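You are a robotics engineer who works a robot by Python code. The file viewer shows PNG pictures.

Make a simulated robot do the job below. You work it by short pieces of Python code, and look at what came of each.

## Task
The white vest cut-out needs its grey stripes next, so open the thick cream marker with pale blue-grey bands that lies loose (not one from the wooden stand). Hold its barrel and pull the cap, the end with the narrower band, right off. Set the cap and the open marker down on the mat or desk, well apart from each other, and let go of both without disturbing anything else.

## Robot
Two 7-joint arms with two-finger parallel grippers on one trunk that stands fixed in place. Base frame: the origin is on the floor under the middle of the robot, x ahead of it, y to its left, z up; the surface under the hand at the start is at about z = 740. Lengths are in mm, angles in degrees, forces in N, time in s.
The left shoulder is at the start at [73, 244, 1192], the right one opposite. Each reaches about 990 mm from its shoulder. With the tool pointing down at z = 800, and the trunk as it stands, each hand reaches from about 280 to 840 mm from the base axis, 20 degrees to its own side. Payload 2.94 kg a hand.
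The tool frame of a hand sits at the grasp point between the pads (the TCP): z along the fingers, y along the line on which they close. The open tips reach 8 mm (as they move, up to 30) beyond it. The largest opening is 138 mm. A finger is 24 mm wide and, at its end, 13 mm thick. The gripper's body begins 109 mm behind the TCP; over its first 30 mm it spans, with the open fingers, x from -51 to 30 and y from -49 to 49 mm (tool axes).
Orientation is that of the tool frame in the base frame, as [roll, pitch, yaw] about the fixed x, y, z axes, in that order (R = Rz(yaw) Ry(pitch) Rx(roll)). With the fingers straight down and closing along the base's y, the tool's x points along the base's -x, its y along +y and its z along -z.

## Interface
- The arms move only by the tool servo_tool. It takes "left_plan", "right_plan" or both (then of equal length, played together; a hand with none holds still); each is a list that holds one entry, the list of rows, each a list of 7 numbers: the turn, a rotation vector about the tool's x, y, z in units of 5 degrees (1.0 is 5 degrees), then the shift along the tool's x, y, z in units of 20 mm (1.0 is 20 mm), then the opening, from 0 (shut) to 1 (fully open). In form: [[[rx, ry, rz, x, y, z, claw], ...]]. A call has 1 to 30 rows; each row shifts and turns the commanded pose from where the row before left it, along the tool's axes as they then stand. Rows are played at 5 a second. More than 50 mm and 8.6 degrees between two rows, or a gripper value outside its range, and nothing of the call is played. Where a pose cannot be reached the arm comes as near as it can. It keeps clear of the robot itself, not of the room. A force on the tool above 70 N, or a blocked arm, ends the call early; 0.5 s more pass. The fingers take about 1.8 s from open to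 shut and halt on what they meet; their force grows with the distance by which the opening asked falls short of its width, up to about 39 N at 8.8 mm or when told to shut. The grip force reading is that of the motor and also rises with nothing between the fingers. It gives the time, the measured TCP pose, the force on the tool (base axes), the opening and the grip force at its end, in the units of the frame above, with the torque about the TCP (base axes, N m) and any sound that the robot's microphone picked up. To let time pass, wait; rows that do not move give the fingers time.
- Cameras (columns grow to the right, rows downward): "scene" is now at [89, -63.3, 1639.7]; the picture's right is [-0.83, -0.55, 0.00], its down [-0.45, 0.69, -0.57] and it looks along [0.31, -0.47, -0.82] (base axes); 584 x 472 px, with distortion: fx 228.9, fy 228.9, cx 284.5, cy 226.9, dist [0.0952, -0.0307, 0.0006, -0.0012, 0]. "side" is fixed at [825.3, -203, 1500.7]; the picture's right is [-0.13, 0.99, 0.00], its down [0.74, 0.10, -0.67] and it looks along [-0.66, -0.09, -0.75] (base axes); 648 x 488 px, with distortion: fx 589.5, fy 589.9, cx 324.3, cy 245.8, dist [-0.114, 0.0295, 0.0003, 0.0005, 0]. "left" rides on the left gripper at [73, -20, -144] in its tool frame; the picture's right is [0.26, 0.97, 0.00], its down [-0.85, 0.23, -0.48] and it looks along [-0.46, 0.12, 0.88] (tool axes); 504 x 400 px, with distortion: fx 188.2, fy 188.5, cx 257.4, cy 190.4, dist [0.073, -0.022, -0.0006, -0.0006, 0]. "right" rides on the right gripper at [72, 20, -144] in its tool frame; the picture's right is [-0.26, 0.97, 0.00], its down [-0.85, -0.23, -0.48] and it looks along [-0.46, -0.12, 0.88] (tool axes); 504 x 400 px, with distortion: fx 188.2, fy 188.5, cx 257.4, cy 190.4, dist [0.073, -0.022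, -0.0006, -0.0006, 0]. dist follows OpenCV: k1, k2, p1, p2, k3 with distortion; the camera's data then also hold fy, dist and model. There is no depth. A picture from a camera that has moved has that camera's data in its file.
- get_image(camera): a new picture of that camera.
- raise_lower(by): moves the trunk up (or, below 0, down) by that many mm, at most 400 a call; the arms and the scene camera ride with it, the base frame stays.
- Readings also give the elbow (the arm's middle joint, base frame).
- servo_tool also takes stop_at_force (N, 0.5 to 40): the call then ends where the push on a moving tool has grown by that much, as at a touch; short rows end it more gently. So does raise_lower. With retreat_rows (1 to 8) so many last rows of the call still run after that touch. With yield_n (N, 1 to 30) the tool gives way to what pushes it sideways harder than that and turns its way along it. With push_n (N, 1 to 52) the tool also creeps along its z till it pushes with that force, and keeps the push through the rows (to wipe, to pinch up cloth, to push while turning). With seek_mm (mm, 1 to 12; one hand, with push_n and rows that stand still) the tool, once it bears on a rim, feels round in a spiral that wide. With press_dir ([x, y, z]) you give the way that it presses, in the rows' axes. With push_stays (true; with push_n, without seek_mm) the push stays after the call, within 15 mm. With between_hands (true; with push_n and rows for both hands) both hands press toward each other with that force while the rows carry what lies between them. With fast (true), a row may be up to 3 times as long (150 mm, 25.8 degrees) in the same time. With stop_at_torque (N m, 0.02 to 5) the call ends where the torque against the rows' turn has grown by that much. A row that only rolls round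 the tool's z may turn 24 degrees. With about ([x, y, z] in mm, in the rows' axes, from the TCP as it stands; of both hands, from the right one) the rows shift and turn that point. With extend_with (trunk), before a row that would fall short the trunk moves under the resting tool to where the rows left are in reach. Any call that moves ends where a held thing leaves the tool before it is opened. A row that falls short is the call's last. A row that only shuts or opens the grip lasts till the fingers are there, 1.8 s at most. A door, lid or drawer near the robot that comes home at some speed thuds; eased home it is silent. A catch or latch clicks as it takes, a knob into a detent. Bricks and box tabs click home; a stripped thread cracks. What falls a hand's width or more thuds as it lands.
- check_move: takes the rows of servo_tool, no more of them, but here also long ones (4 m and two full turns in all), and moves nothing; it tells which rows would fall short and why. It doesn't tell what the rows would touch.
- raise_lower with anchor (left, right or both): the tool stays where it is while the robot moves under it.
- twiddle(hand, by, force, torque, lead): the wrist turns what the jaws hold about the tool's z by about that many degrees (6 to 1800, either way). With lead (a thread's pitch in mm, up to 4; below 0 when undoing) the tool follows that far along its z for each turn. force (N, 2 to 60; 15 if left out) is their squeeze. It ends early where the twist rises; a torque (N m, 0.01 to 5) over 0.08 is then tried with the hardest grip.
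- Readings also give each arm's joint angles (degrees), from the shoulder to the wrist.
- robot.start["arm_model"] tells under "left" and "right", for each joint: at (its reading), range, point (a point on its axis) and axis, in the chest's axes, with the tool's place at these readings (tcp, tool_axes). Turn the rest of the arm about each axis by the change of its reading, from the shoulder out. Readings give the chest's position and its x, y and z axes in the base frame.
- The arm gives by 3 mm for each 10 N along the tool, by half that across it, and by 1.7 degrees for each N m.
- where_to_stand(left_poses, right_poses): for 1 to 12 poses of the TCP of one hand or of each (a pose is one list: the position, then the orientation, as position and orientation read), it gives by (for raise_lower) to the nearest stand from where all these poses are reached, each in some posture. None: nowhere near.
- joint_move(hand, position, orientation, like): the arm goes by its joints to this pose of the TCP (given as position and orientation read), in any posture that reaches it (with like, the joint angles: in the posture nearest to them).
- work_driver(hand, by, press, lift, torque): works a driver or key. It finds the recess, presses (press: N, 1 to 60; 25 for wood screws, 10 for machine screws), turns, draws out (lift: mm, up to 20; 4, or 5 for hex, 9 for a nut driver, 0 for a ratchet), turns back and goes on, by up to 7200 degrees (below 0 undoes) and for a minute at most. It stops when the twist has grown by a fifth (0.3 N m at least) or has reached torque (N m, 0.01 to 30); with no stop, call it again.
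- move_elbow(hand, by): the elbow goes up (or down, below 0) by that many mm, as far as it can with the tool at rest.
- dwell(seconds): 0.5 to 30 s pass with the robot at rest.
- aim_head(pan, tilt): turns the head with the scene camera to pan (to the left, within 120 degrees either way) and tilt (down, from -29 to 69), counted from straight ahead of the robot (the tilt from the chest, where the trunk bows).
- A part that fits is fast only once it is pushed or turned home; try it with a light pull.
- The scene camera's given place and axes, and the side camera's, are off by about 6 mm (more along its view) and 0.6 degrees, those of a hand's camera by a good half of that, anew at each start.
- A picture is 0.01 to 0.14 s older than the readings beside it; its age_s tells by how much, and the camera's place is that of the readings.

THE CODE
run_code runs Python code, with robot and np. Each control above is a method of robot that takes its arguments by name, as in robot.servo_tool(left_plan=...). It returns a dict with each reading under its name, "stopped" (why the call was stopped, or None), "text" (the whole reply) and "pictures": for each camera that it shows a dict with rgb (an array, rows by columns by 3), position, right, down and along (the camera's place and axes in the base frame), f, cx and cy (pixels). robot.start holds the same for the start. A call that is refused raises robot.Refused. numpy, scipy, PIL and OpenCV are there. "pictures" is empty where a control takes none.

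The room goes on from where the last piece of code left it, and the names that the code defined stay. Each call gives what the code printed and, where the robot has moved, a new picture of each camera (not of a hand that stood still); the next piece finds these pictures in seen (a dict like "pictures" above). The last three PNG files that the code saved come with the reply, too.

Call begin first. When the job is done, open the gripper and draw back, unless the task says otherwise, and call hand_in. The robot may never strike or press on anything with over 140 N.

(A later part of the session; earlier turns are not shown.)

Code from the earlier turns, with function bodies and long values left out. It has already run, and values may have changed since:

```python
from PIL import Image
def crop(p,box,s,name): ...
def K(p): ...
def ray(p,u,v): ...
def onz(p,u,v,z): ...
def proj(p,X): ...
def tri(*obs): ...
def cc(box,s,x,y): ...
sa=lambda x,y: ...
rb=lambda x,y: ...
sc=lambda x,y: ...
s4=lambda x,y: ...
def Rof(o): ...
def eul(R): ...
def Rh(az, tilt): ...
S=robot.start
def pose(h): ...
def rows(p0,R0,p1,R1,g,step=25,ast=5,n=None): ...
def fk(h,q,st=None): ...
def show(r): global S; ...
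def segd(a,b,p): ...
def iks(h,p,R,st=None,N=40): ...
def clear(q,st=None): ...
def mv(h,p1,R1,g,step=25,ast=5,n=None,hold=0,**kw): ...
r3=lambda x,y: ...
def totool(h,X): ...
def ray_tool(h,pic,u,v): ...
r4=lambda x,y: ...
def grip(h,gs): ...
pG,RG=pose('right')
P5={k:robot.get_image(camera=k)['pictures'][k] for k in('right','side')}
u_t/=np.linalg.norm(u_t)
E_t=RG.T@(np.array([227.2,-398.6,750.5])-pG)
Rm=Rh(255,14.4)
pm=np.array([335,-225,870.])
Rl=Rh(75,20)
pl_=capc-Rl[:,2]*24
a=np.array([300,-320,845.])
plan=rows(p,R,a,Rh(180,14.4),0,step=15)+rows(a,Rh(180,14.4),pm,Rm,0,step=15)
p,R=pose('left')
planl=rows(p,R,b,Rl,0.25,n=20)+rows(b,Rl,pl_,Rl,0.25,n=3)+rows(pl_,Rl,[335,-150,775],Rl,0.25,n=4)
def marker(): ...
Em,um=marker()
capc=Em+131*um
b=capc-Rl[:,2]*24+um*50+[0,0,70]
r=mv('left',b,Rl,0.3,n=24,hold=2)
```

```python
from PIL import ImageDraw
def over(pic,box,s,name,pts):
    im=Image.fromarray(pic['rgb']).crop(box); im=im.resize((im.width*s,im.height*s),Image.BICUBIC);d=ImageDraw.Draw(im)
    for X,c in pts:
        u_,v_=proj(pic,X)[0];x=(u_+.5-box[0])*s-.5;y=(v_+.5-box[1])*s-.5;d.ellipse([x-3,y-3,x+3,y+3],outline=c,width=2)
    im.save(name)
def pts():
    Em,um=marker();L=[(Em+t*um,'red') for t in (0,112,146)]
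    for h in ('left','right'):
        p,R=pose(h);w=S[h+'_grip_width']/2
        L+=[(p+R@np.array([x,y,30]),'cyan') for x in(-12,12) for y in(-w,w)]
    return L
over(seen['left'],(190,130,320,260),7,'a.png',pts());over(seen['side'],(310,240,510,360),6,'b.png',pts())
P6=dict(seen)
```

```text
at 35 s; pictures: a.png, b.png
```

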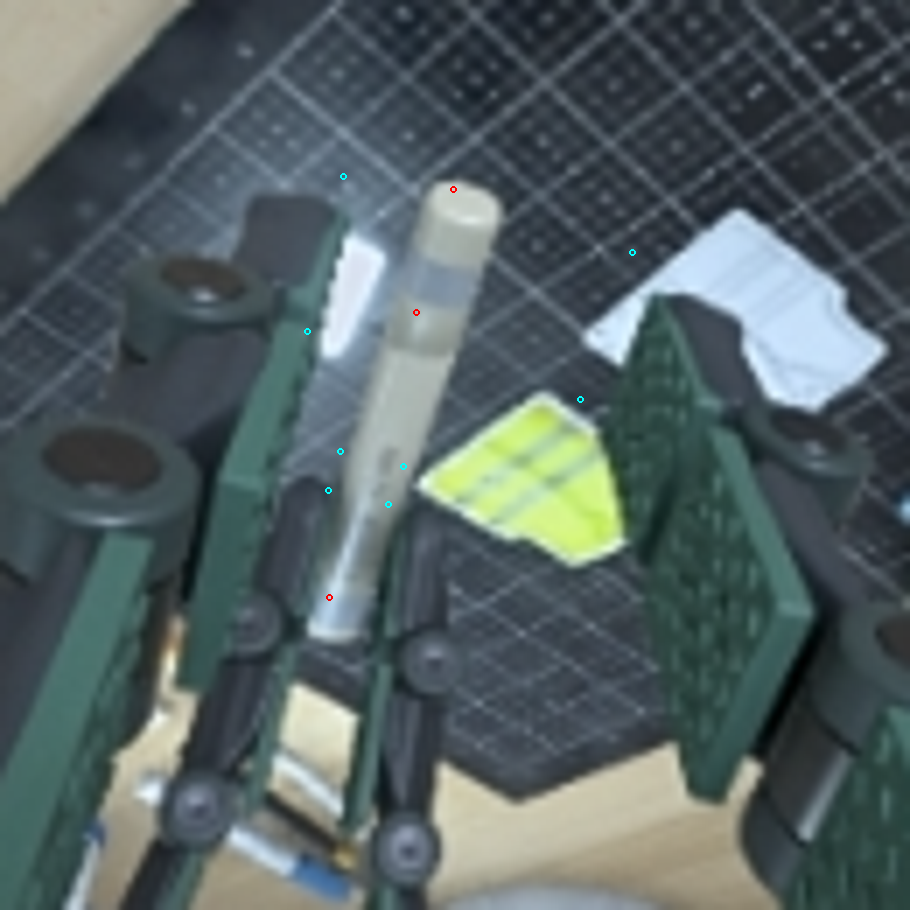

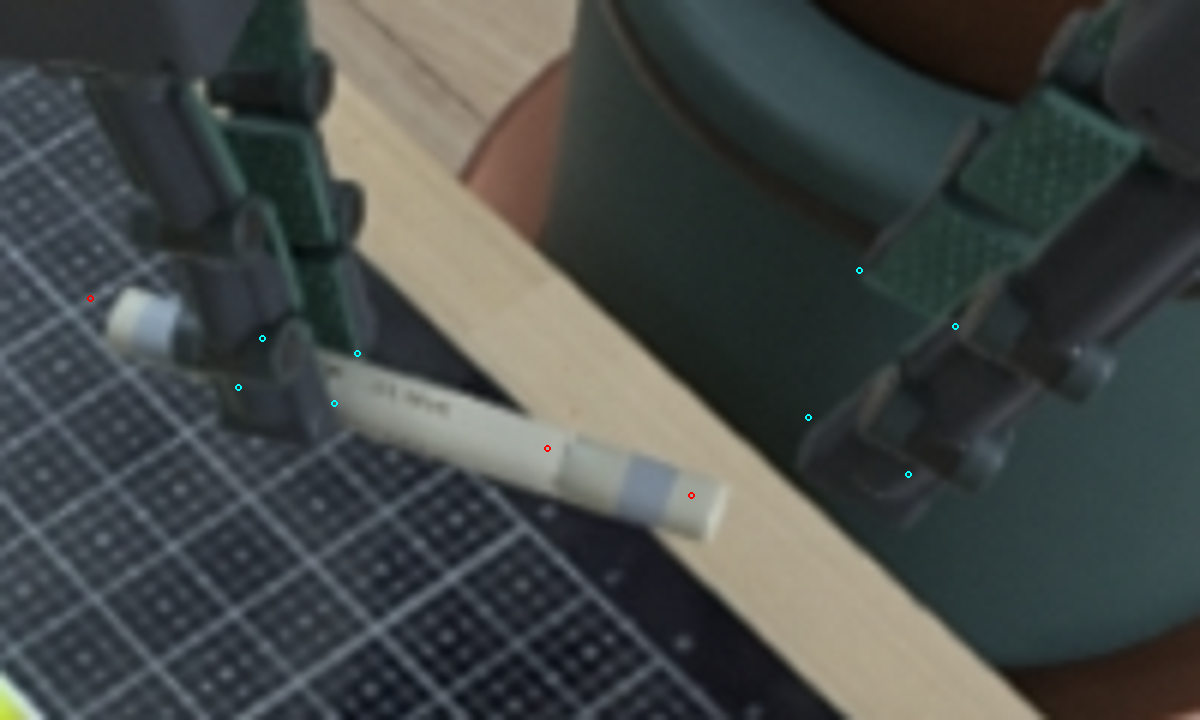

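```python
Em,um=marker();Rl=Rh(np.degrees(np.arctan2(um[1],um[0])),15)
capc=Em+132*um;tg=capc-Rl[:,2]*24.5
r=mv('left',tg-Rl[:,2]*22,Rl,0.24,step=10,hold=2,stop_at_force=5)
P7={k:robot.get_image(camera=k)['pictures'][k] for k in('left','side','right')}
over(P7['left'],(190,130,320,260),7,'a.png',pts());over(P7['side'],(310,240,510,360),6,'b.png',pts())
print(tg,totool('left',marker()[0]+132*marker()[1]))
```

```text
stopped: None t 38.6
left [359.1, -128.8, 888.7] [-179.7, 14.9, 75.3] F [0.2, 0.6, -0.9] M [0.02, -0.01, -0.03] w 32.4 gf 0.1 
   q [50.3, 9.9, -99.5, 81.3, 53.3, -50.1, -11.5] elb [314.3, 242.8, 1309.7]
right [334.8, -226.9, 870.2] [-179.7, 14.3, -104.8] F [-0.7, 0.7, -0.4] M [-0.02, -0.02, -0.04] w 15.5 gf 39.2 
   q [1.6, 42.1, -50.8, 104.8, 34.4, -59.7, -27.7] elb [51.0, -483.2, 1254.4]
[ 358.96 -136.01  866.11] [-1.05  2.05 48.24]
at 39 s; pictures: scene, left, side, a.png, b.png
```

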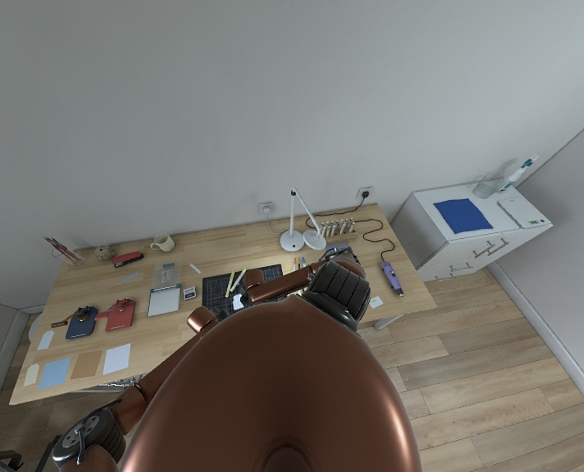

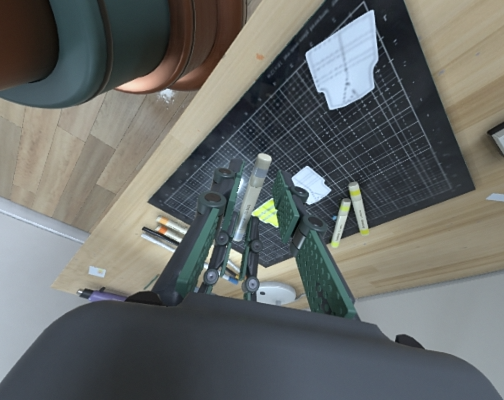

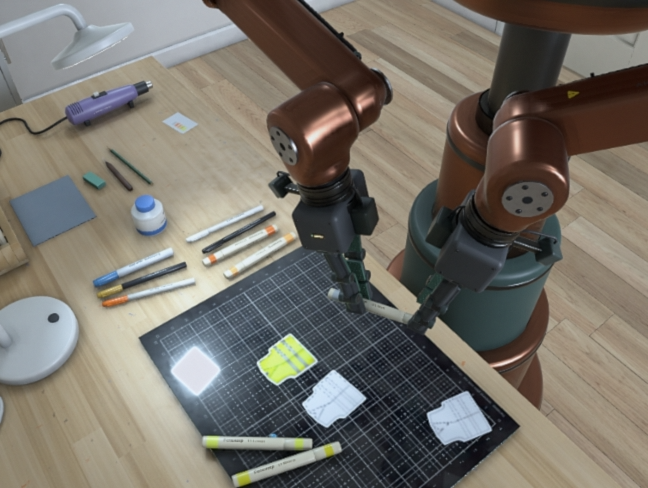

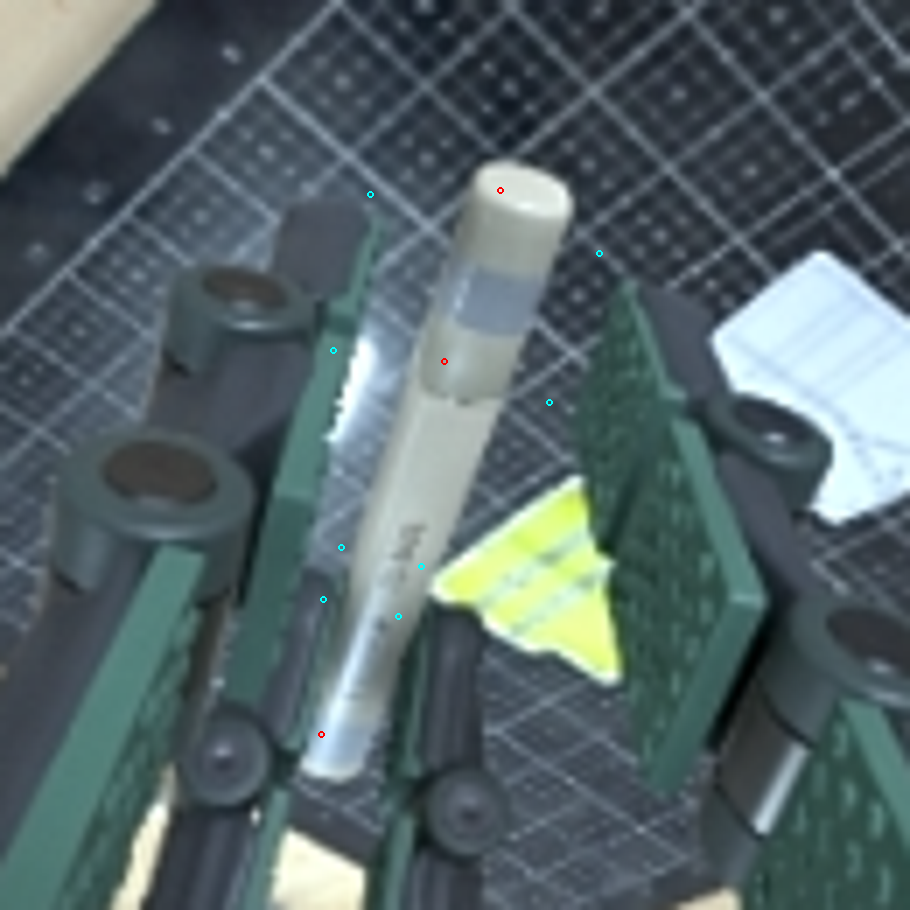

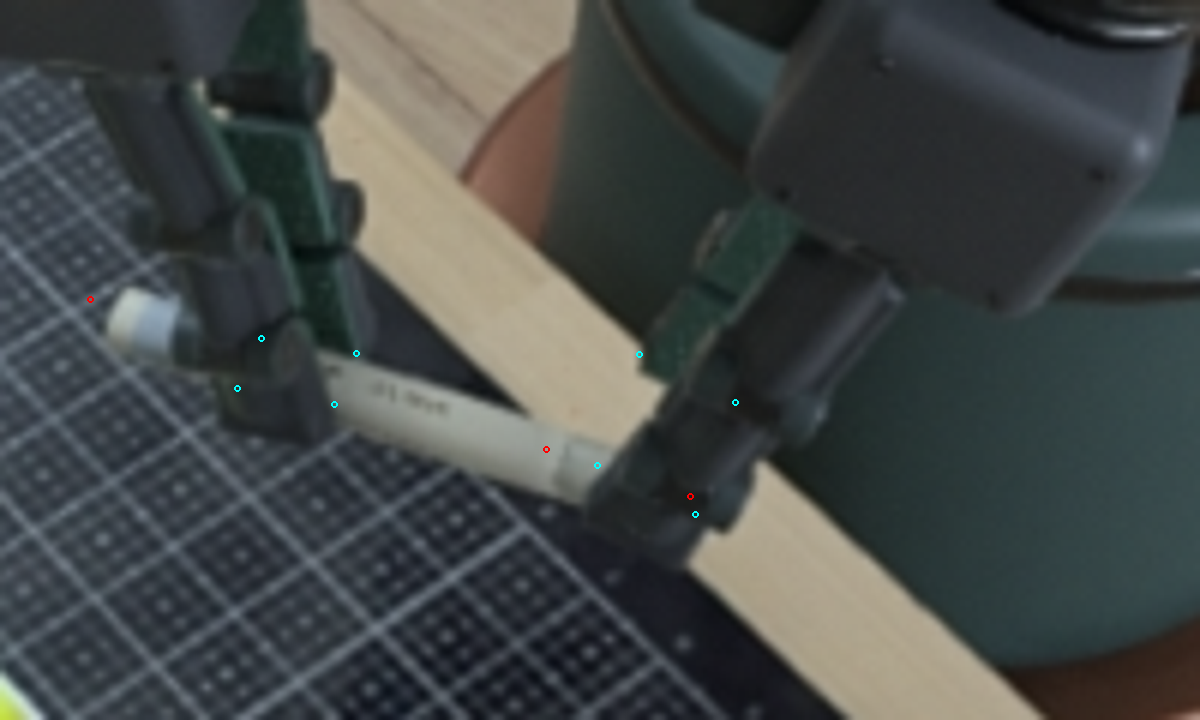

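```python
E_t=E_t+3*u_t
Em,um=marker()
capc=Em+131.5*um;tg=capc-Rl[:,2]*24.5+Rl[:,1]*0.7
r=mv('left',tg,Rl,0.24,step=4,hold=3,stop_at_force=4)
P8={k:robot.get_image(camera=k)['pictures'][k] for k in('left','side','right')}
over(P8['left'],(190,130,320,260),7,'a.png',pts());over(P8['side'],(310,240,510,360),6,'b.png',pts());over(P8['right'],(200,150,330,280),7,'c.png',pts())
print(tg,totool('left',marker()[0]+131.5*marker()[1]))
```

```text
stopped: None t 40.6
left [362.1, -136.7, 863.2] [-179.7, 14.9, 75.3] F [0.4, -0.2, -0.5] M [0.01, 0.0, -0.01] w 32.4 gf 0.1 
   q [48.9, 7.0, -100.1, 75.2, 54.2, -47.9, -14.1] elb [306.3, 227.6, 1295.1]
right [334.8, -226.8, 870.2] [-179.7, 14.3, -104.8] F [-0.5, 0.2, -0.1] M [-0.04, 0.04, -0.03] w 15.5 gf 38.7 
   q [1.6, 42.1, -50.8, 104.8, 34.4, -59.7, -27.7] elb [51.0, -483.2, 1254.4]
[ 360.38 -133.87  866.01] [ 1.56 -3.02 21.19]
at 41 s; pictures: scene, left, side, a.png, b.png, c.png
```

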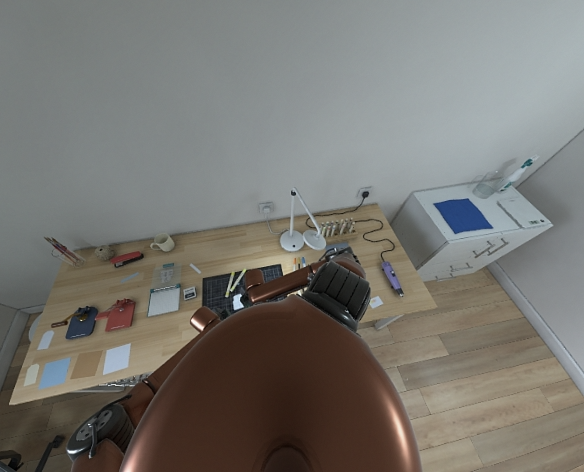

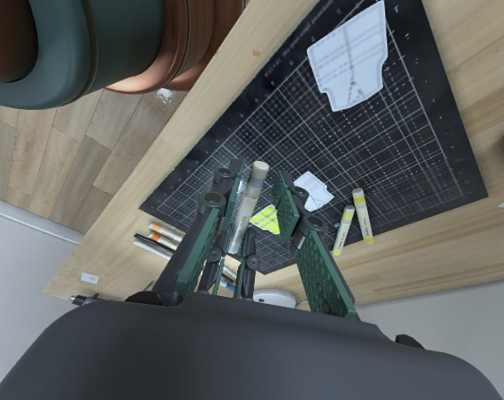

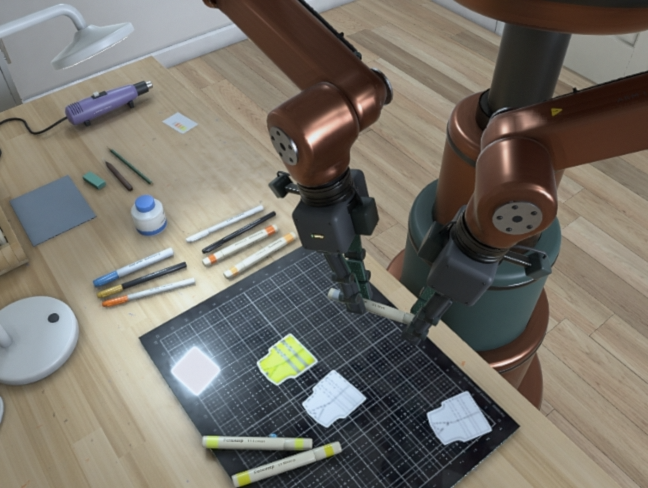

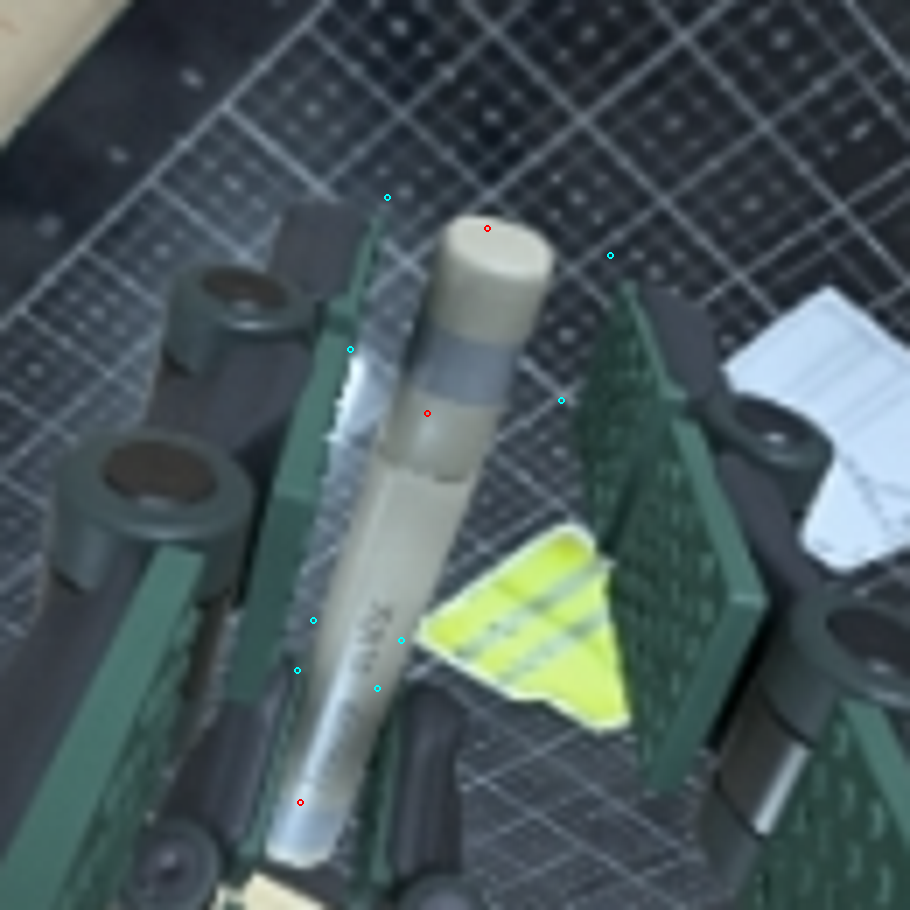

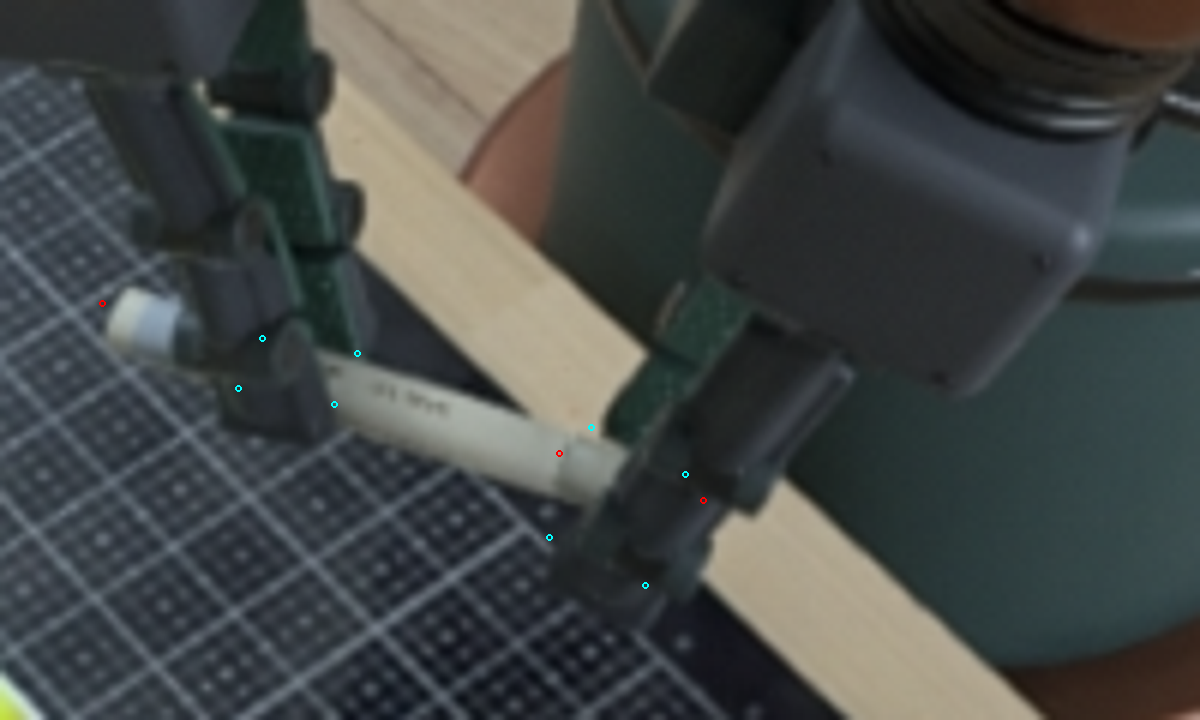

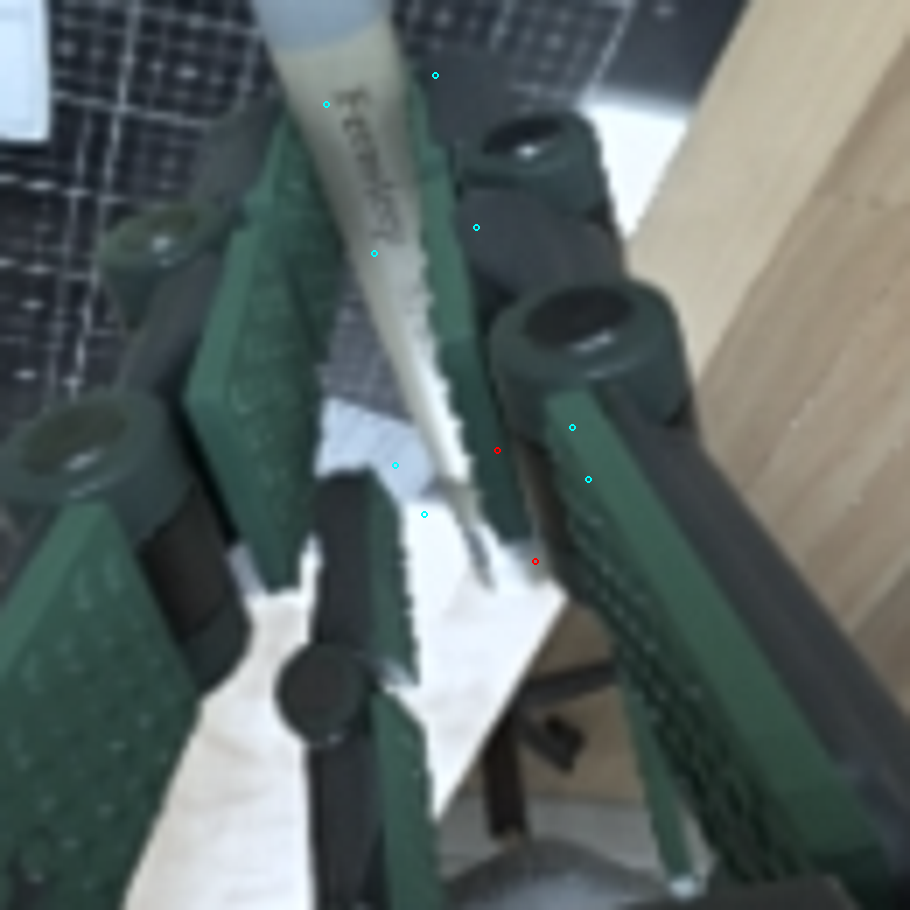

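```python
def rel(h,d,g,n=1,hold=2,**kw):
    pl=[[0,0,0,*(np.array(d,float)/20/n).tolist(),g]]*n+[[0,0,0,0,0,0,g]]*hold
    r=robot.servo_tool(**{h+'_plan':[pl]},**kw);show(r);return r
r=rel('left',[0,-2.2,-1.5],0.24,n=2,hold=1)
r=grip('left',[0.19,0.15,0.15])
P9={k:robot.get_image(camera=k)['pictures'][k] for k in('left','side')}
over(P9['left'],(190,130,320,260),7,'a.png',[]);over(P9['side'],(310,240,510,360),6,'b.png',[])
```

```text
stopped: None t 41.4
left [359.8, -134.4, 865.1] [-179.7, 14.8, 75.4] F [0.9, -0.1, -0.4] M [0.02, -0.02, -0.01] w 32.4 gf 0.0 
   q [48.8, 7.4, -100.1, 76.1, 53.8, -48.1, -13.6] elb [306.7, 230.1, 1295.8]
right [334.8, -226.8, 870.2] [-179.7, 14.3, -104.8] F [1.0, -0.1, 0.5] M [-0.05, -0.03, -0.01] w 15.5 gf 39.3 
   q [1.6, 42.1, -50.8, 104.8, 34.5, -59.7, -27.7] elb [51.0, -483.2, 1254.4]
stopped: None t 42.6
left [358.1, -134.4, 867.0] [180.0, 15.1, 75.3] F [-0.9, -1.0, -1.2] M [0.02, 0.04, 0.02] w 20.2 gf 0.0 
   q [48.6, 7.9, -100.1, 76.6, 53.0, -47.8, -13.2] elb [305.6, 232.2, 1297.6]
right [334.8, -226.8, 870.2] [-179.7, 14.3, -104.8] F [-0.4, -0.5, 0.1] M [0.0, 0.02, -0.01] w 15.5 gf 38.9 
   q [1.6, 42.1, -50.8, 104.8, 34.4, -59.7, -27.7] elb [51.0, -483.2, 1254.4]
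at 43 s; pictures: scene, left, side, a.png, b.png
```

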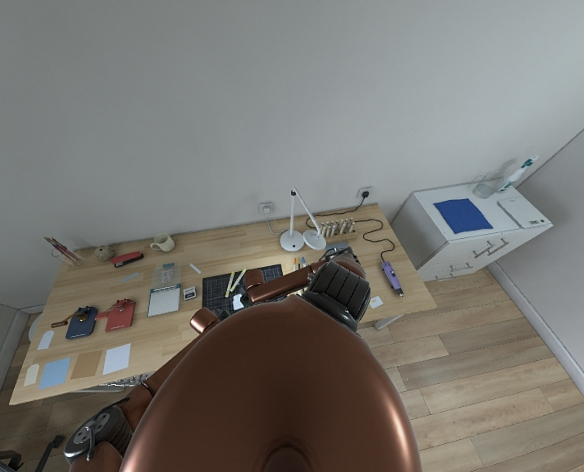

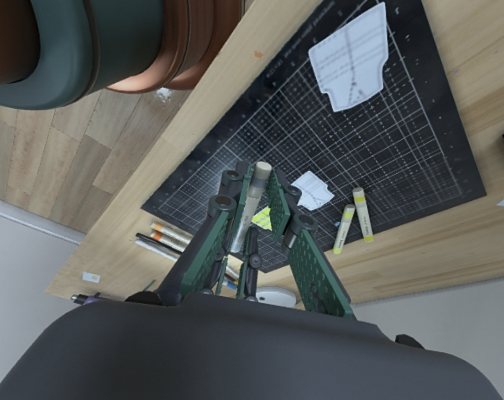

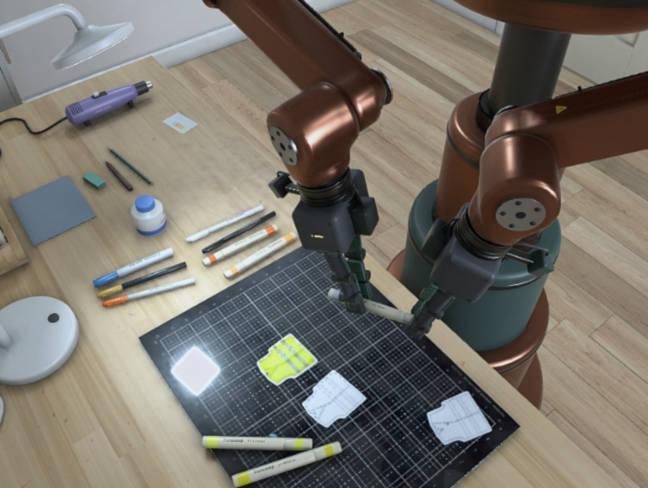

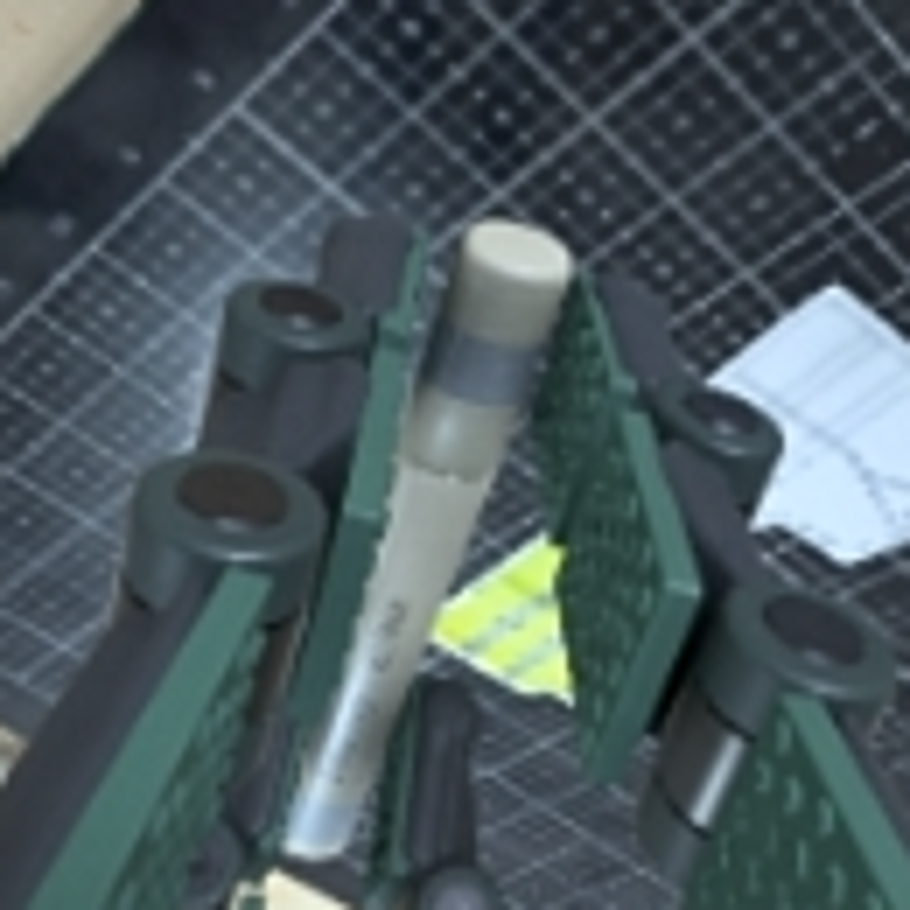

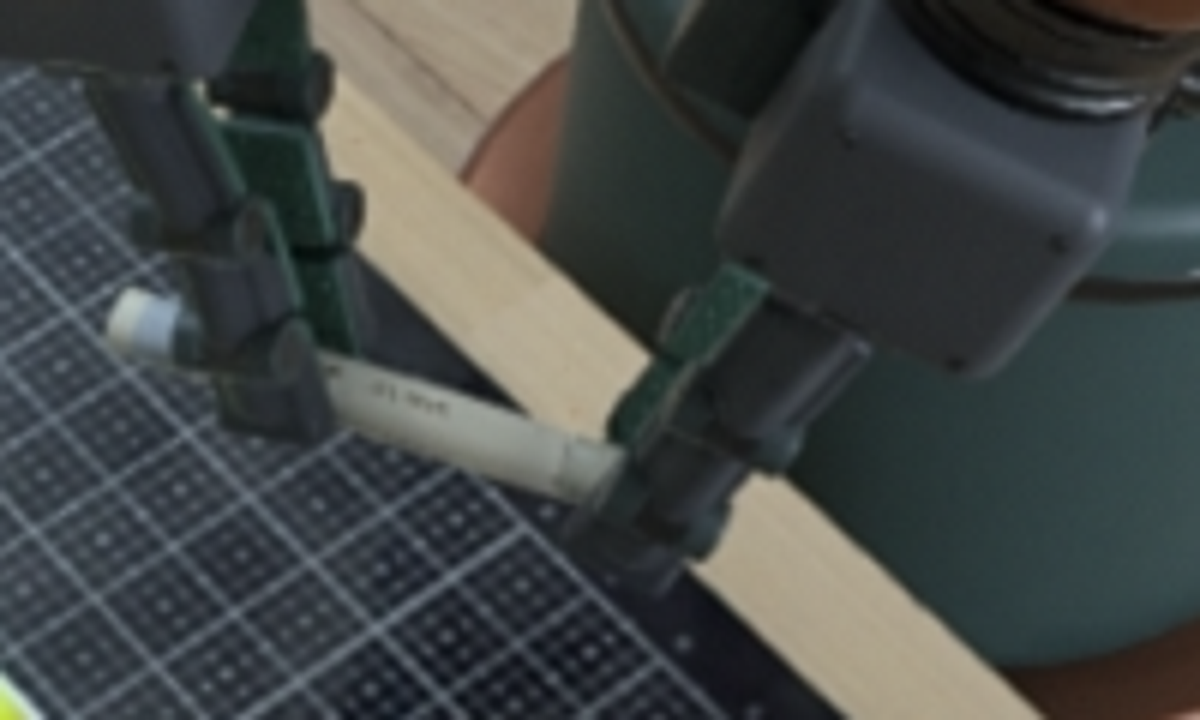

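```python
r=rel('left',[0,0.8,0.5],0.15,n=1,hold=0)
r=grip('left',[0.12,0.09,0.09,0.09])
r=grip('left',[0.06,0.03,0,0,0])
print(totool('left',marker()[0]+131.5*marker()[1]))
P9={k:robot.get_image(camera=k)['pictures'][k] for k in('left','side')}
over(P9['left'],(190,130,320,260),7,'a.png',[]);over(P9['side'],(310,240,510,360),6,'b.png',[])
```

```text
stopped: None t 43.2
left [361.1, -134.8, 865.0] [-179.9, 15.1, 75.3] F [-0.3, 0.1, 0.9] M [0.0, -0.02, -0.02] w 20.2 gf 0.0 
   q [48.7, 7.7, -100.1, 76.3, 53.3, -47.7, -13.5] elb [304.3, 230.8, 1293.8]
right [334.8, -226.8, 870.2] [-179.7, 14.3, -104.8] F [0.6, 0.5, -0.1] M [0.0, -0.03, -0.02] w 15.5 gf 39.4 
   q [1.6, 42.1, -50.8, 104.8, 34.4, -59.7, -27.7] elb [51.0, -483.2, 1254.4]
stopped: None t 44.4
left [360.6, -135.3, 864.8] [179.9, 15.1, 75.1] F [-2.1, -1.2, 0.3] M [0.04, 0.04, -0.05] w 15.3 gf 8.8 
   q [48.7, 7.6, -100.1, 76.2, 53.5, -47.7, -13.7] elb [305.9, 227.3, 1294.7]
right [336.0, -226.9, 870.1] [-179.7, 14.4, -105.0] F [2.9, 0.3, -0.1] M [-0.03, -0.03, -0.14] w 15.5 gf 38.3 
   q [1.6, 42.1, -50.7, 104.8, 34.2, -59.7, -27.5] elb [49.6, -479.2, 1255.5]
stopped: None t 45.8
left [360.3, -135.2, 865.3] [-179.9, 15.1, 75.0] F [-1.7, 0.8, 0.7] M [-0.06, 0.06, 0.01] w 15.3 gf 39.3 
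   q [48.8, 7.5, -100.1, 76.0, 53.8, -47.8, -14.0] elb [306.6, 228.0, 1298.0]
right [335.7, -227.1, 869.9] [-179.7, 14.4, -105.0] F [1.9, -1.7, -0.7] M [-0.04, -0.01, -0.13] w 15.5 gf 39.0 
   q [1.6, 42.0, -50.7, 104.8, 34.3, -59.8, -27.5] elb [49.6, -479.2, 1255.5]
[ 1.24  0.32 23.59]
at 46 s; pictures: scene, left, side, a.png, b.png
```

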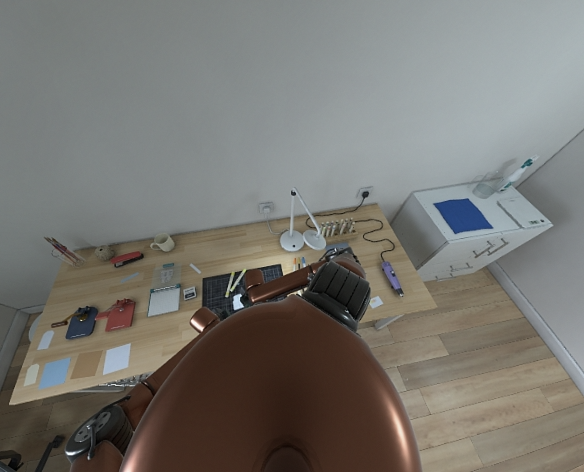

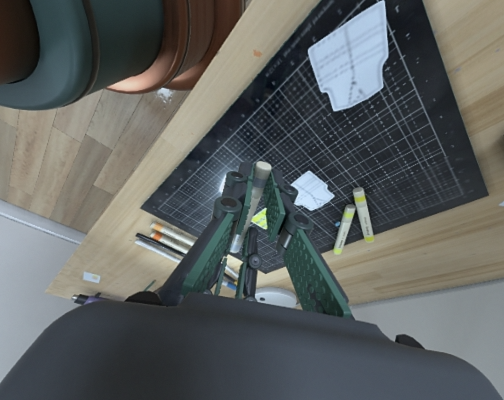

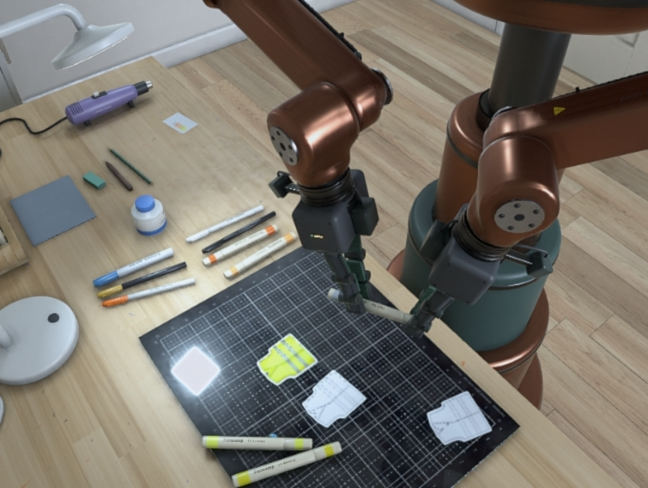

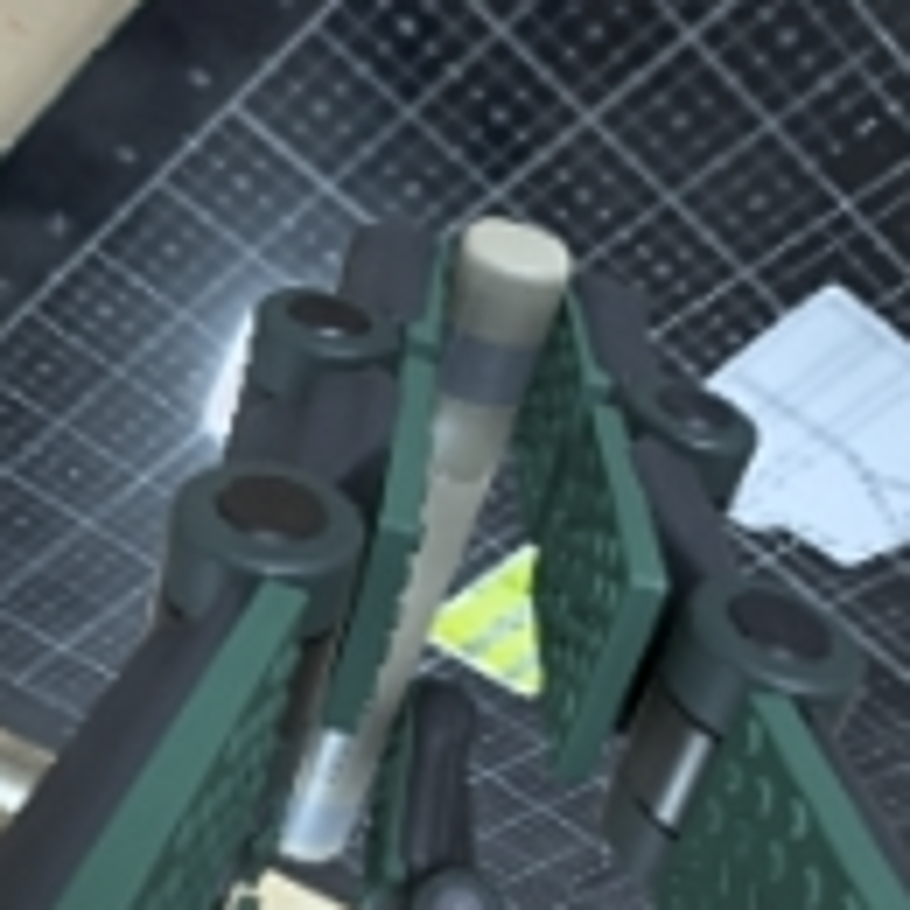

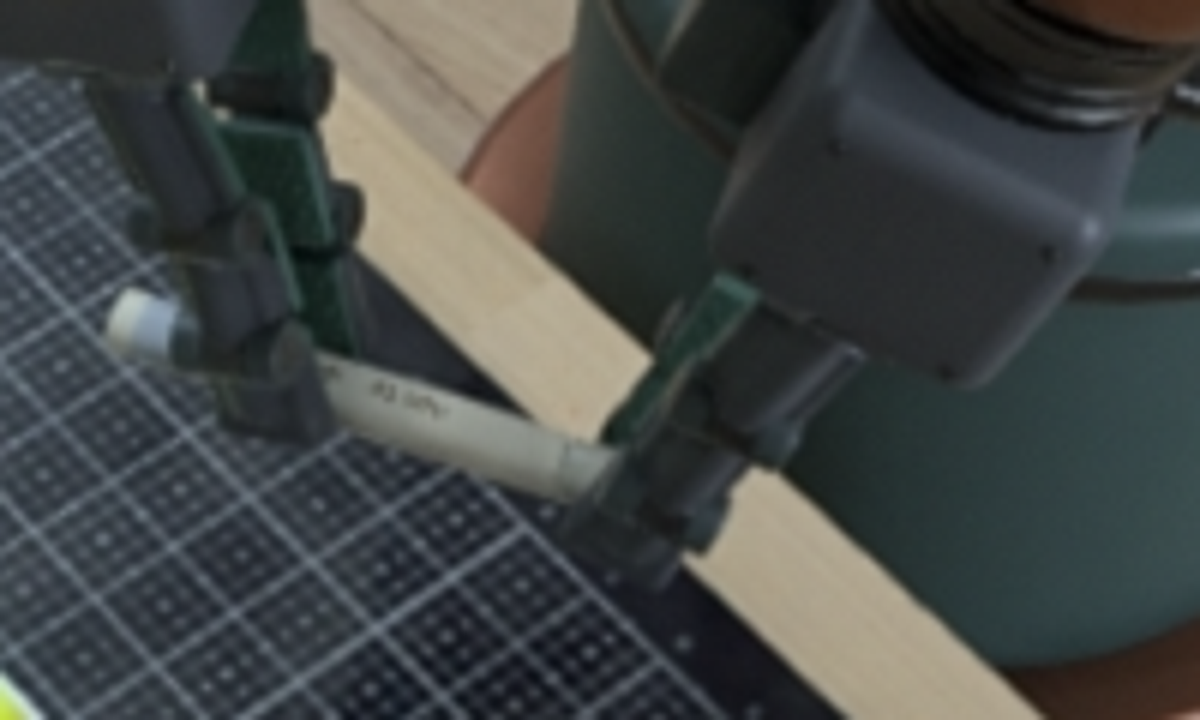

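```python
Em,um=marker();pL,RL=pose('left');d_l=RL.T@um;print(um,d_l)
r=rel('left',d_l*12+np.array([0,-0.5,0]),0,n=10,hold=2,stop_at_force=35);print(r['text'][-400:])
P9={k:robot.get_image(camera=k)['pictures'][k] for k in('left','side')}
over(P9['left'],(190,130,320,260),7,'a.png',[]);over(P9['side'],(310,240,510,360),6,'b.png',[])
```

```text
[0.26 0.97 0.  ] [ 0.97  0.   -0.26]
stopped: None t 48.4
left [363.9, -124.0, 865.3] [-179.9, 15.1, 75.0] F [-0.5, -0.4, 0.0] M [0.01, -0.01, -0.04] w 15.3 gf 38.6 
   q [48.8, 9.2, -100.0, 77.2, 53.9, -47.5, -14.6] elb [309.6, 238.6, 1297.7]
right [335.5, -227.2, 869.9] [-179.6, 14.3, -105.1] F [1.0, 0.0, 0.1] M [0.01, -0.04, -0.1] w 15.5 gf 39.5 
   q [1.6, 42.1, -50.7, 104.8, 34.3, -59.7, -27.6] elb [49.9, -480.7, 1257.5]
width: 15.5
right_grip_force: 39.5
right_joint angles: [1.6, 42.1, -50.7, 104.8, 34.3, -59.7, -27.6]
right_elbow: [49.9, -480.7, 1257.5]
left joints allow a turn about the tool's z of: [210.0, -190.0]
trunk travel left (down, up): [-720.0, 14.0]
chest position: [0.9, -0.8, 1550.1]
chest axes: [[1.0, 0.0, 0.0001], [0.0, 1.0, 0.0003], [-0.0001, -0.0003, 1.0]]
head pan, tilt: [-56.5, 55.2]
heard: pop
at 48 s; pictures: scene, left, side, a.png, b.png
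```

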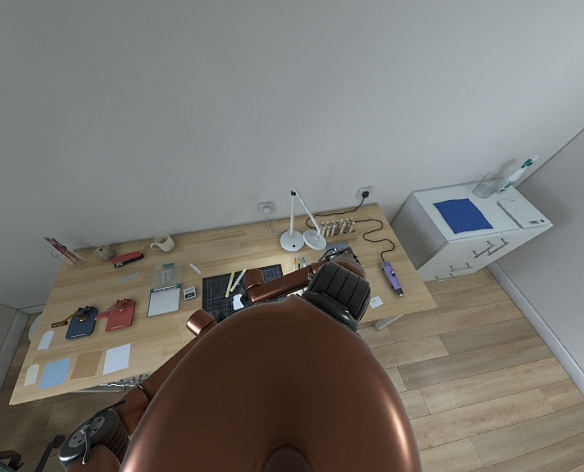

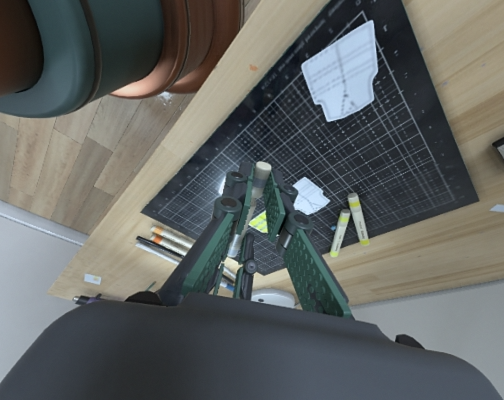

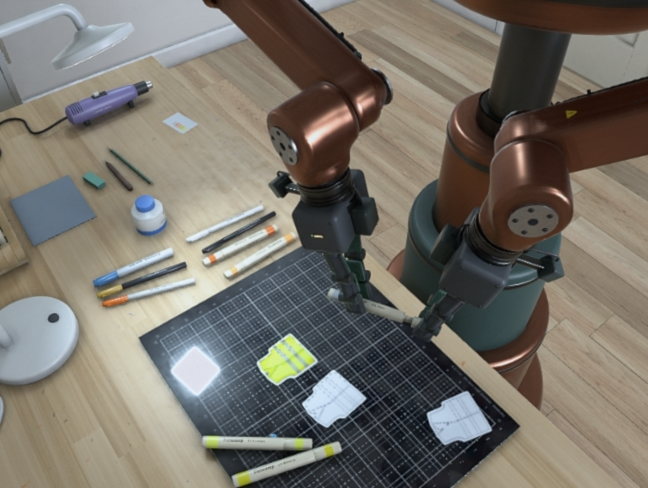

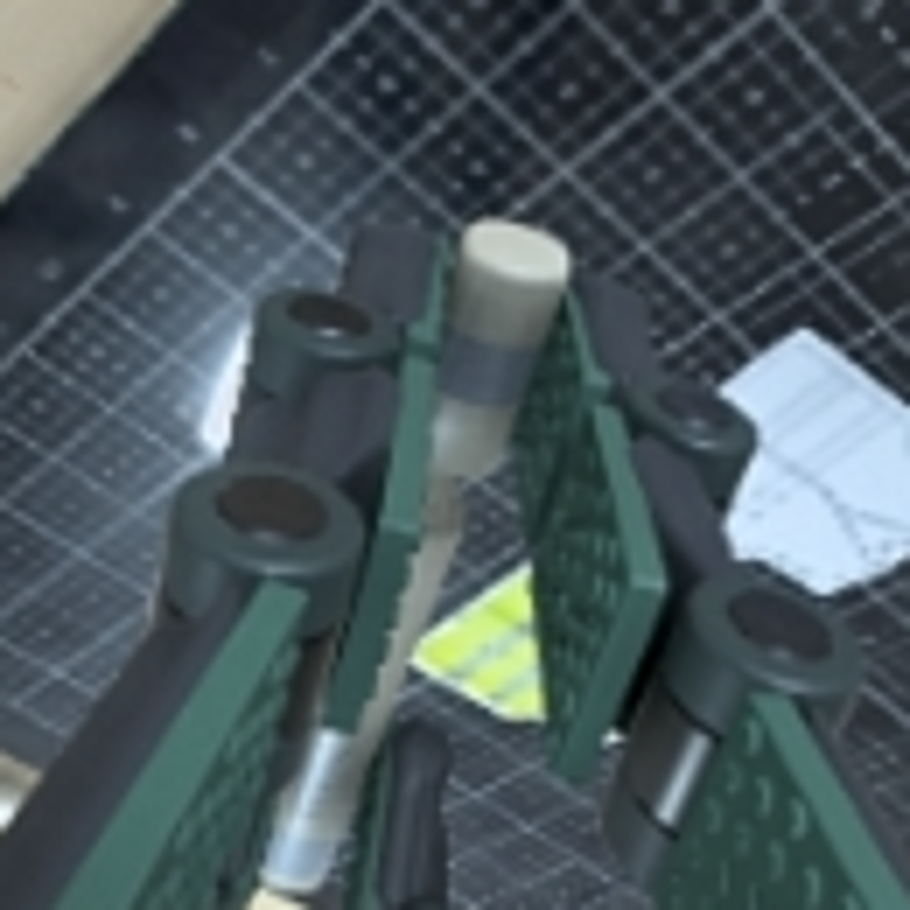

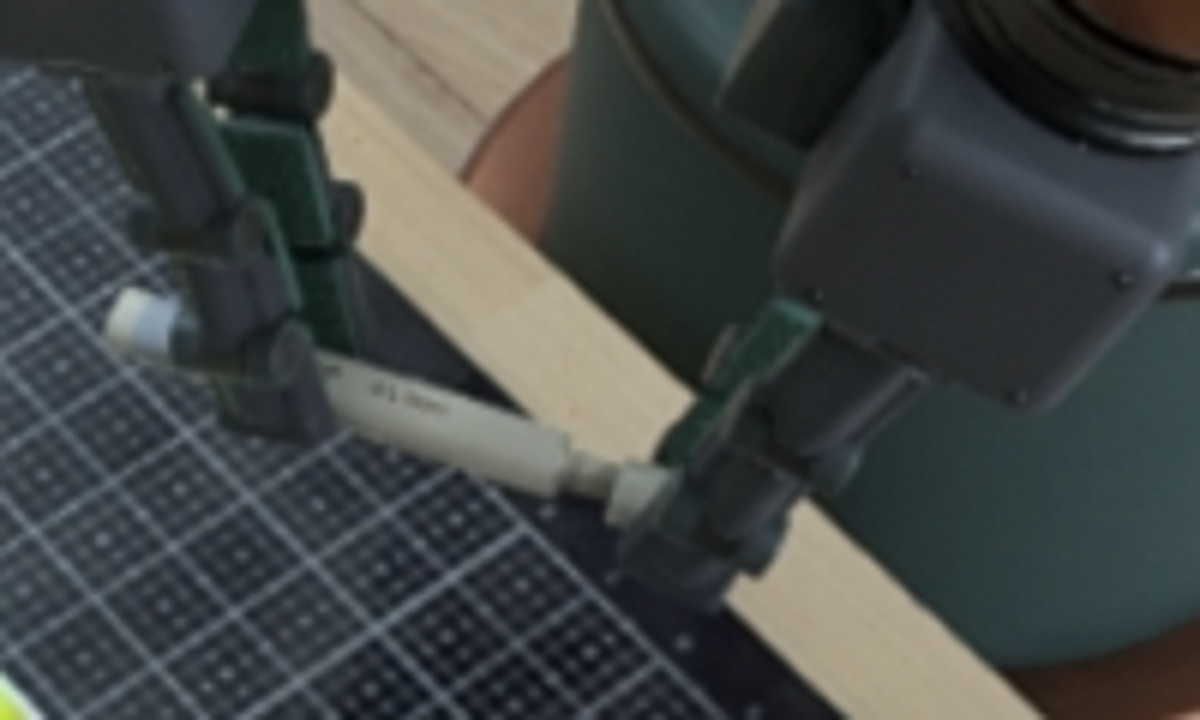

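```python
r=rel('left',d_l*48,0,n=12,hold=2,stop_at_force=15);print(r['text'][-60:])
P9={k:robot.get_image(camera=k)['pictures'][k] for k in('left','side')}
over(P9['left'],(190,130,320,260),7,'a.png',[]);over(P9['side'],(310,240,510,360),6,'b.png',[])
```

```text
stopped: None t 51.4
left [376.2, -76.5, 864.2] [-180.0, 15.2, 75.1] F [-0.1, 0.8, -1.1] M [0.02, -0.02, -0.01] w 15.3 gf 39.4 
   q [49.3, 15.3, -101.0, 81.4, 54.2, -45.4, -15.7] elb [319.6, 278.2, 1307.6]
right [334.9, -225.7, 870.5] [-179.8, 14.4, -104.9] F [-0.1, -0.2, 0.3] M [-0.01, 0.03, 0.02] w 15.5 gf 38.4 
   q [1.6, 42.1, -50.8, 104.8, 34.4, -59.7, -27.8] elb [51.9, -479.5, 1256.2]
002], [-0.0001, -0.0002, 1.0]]
head pan, tilt: [-56.5, 55.2]
at 51 s; pictures: scene, left, side, a.png, b.png
```

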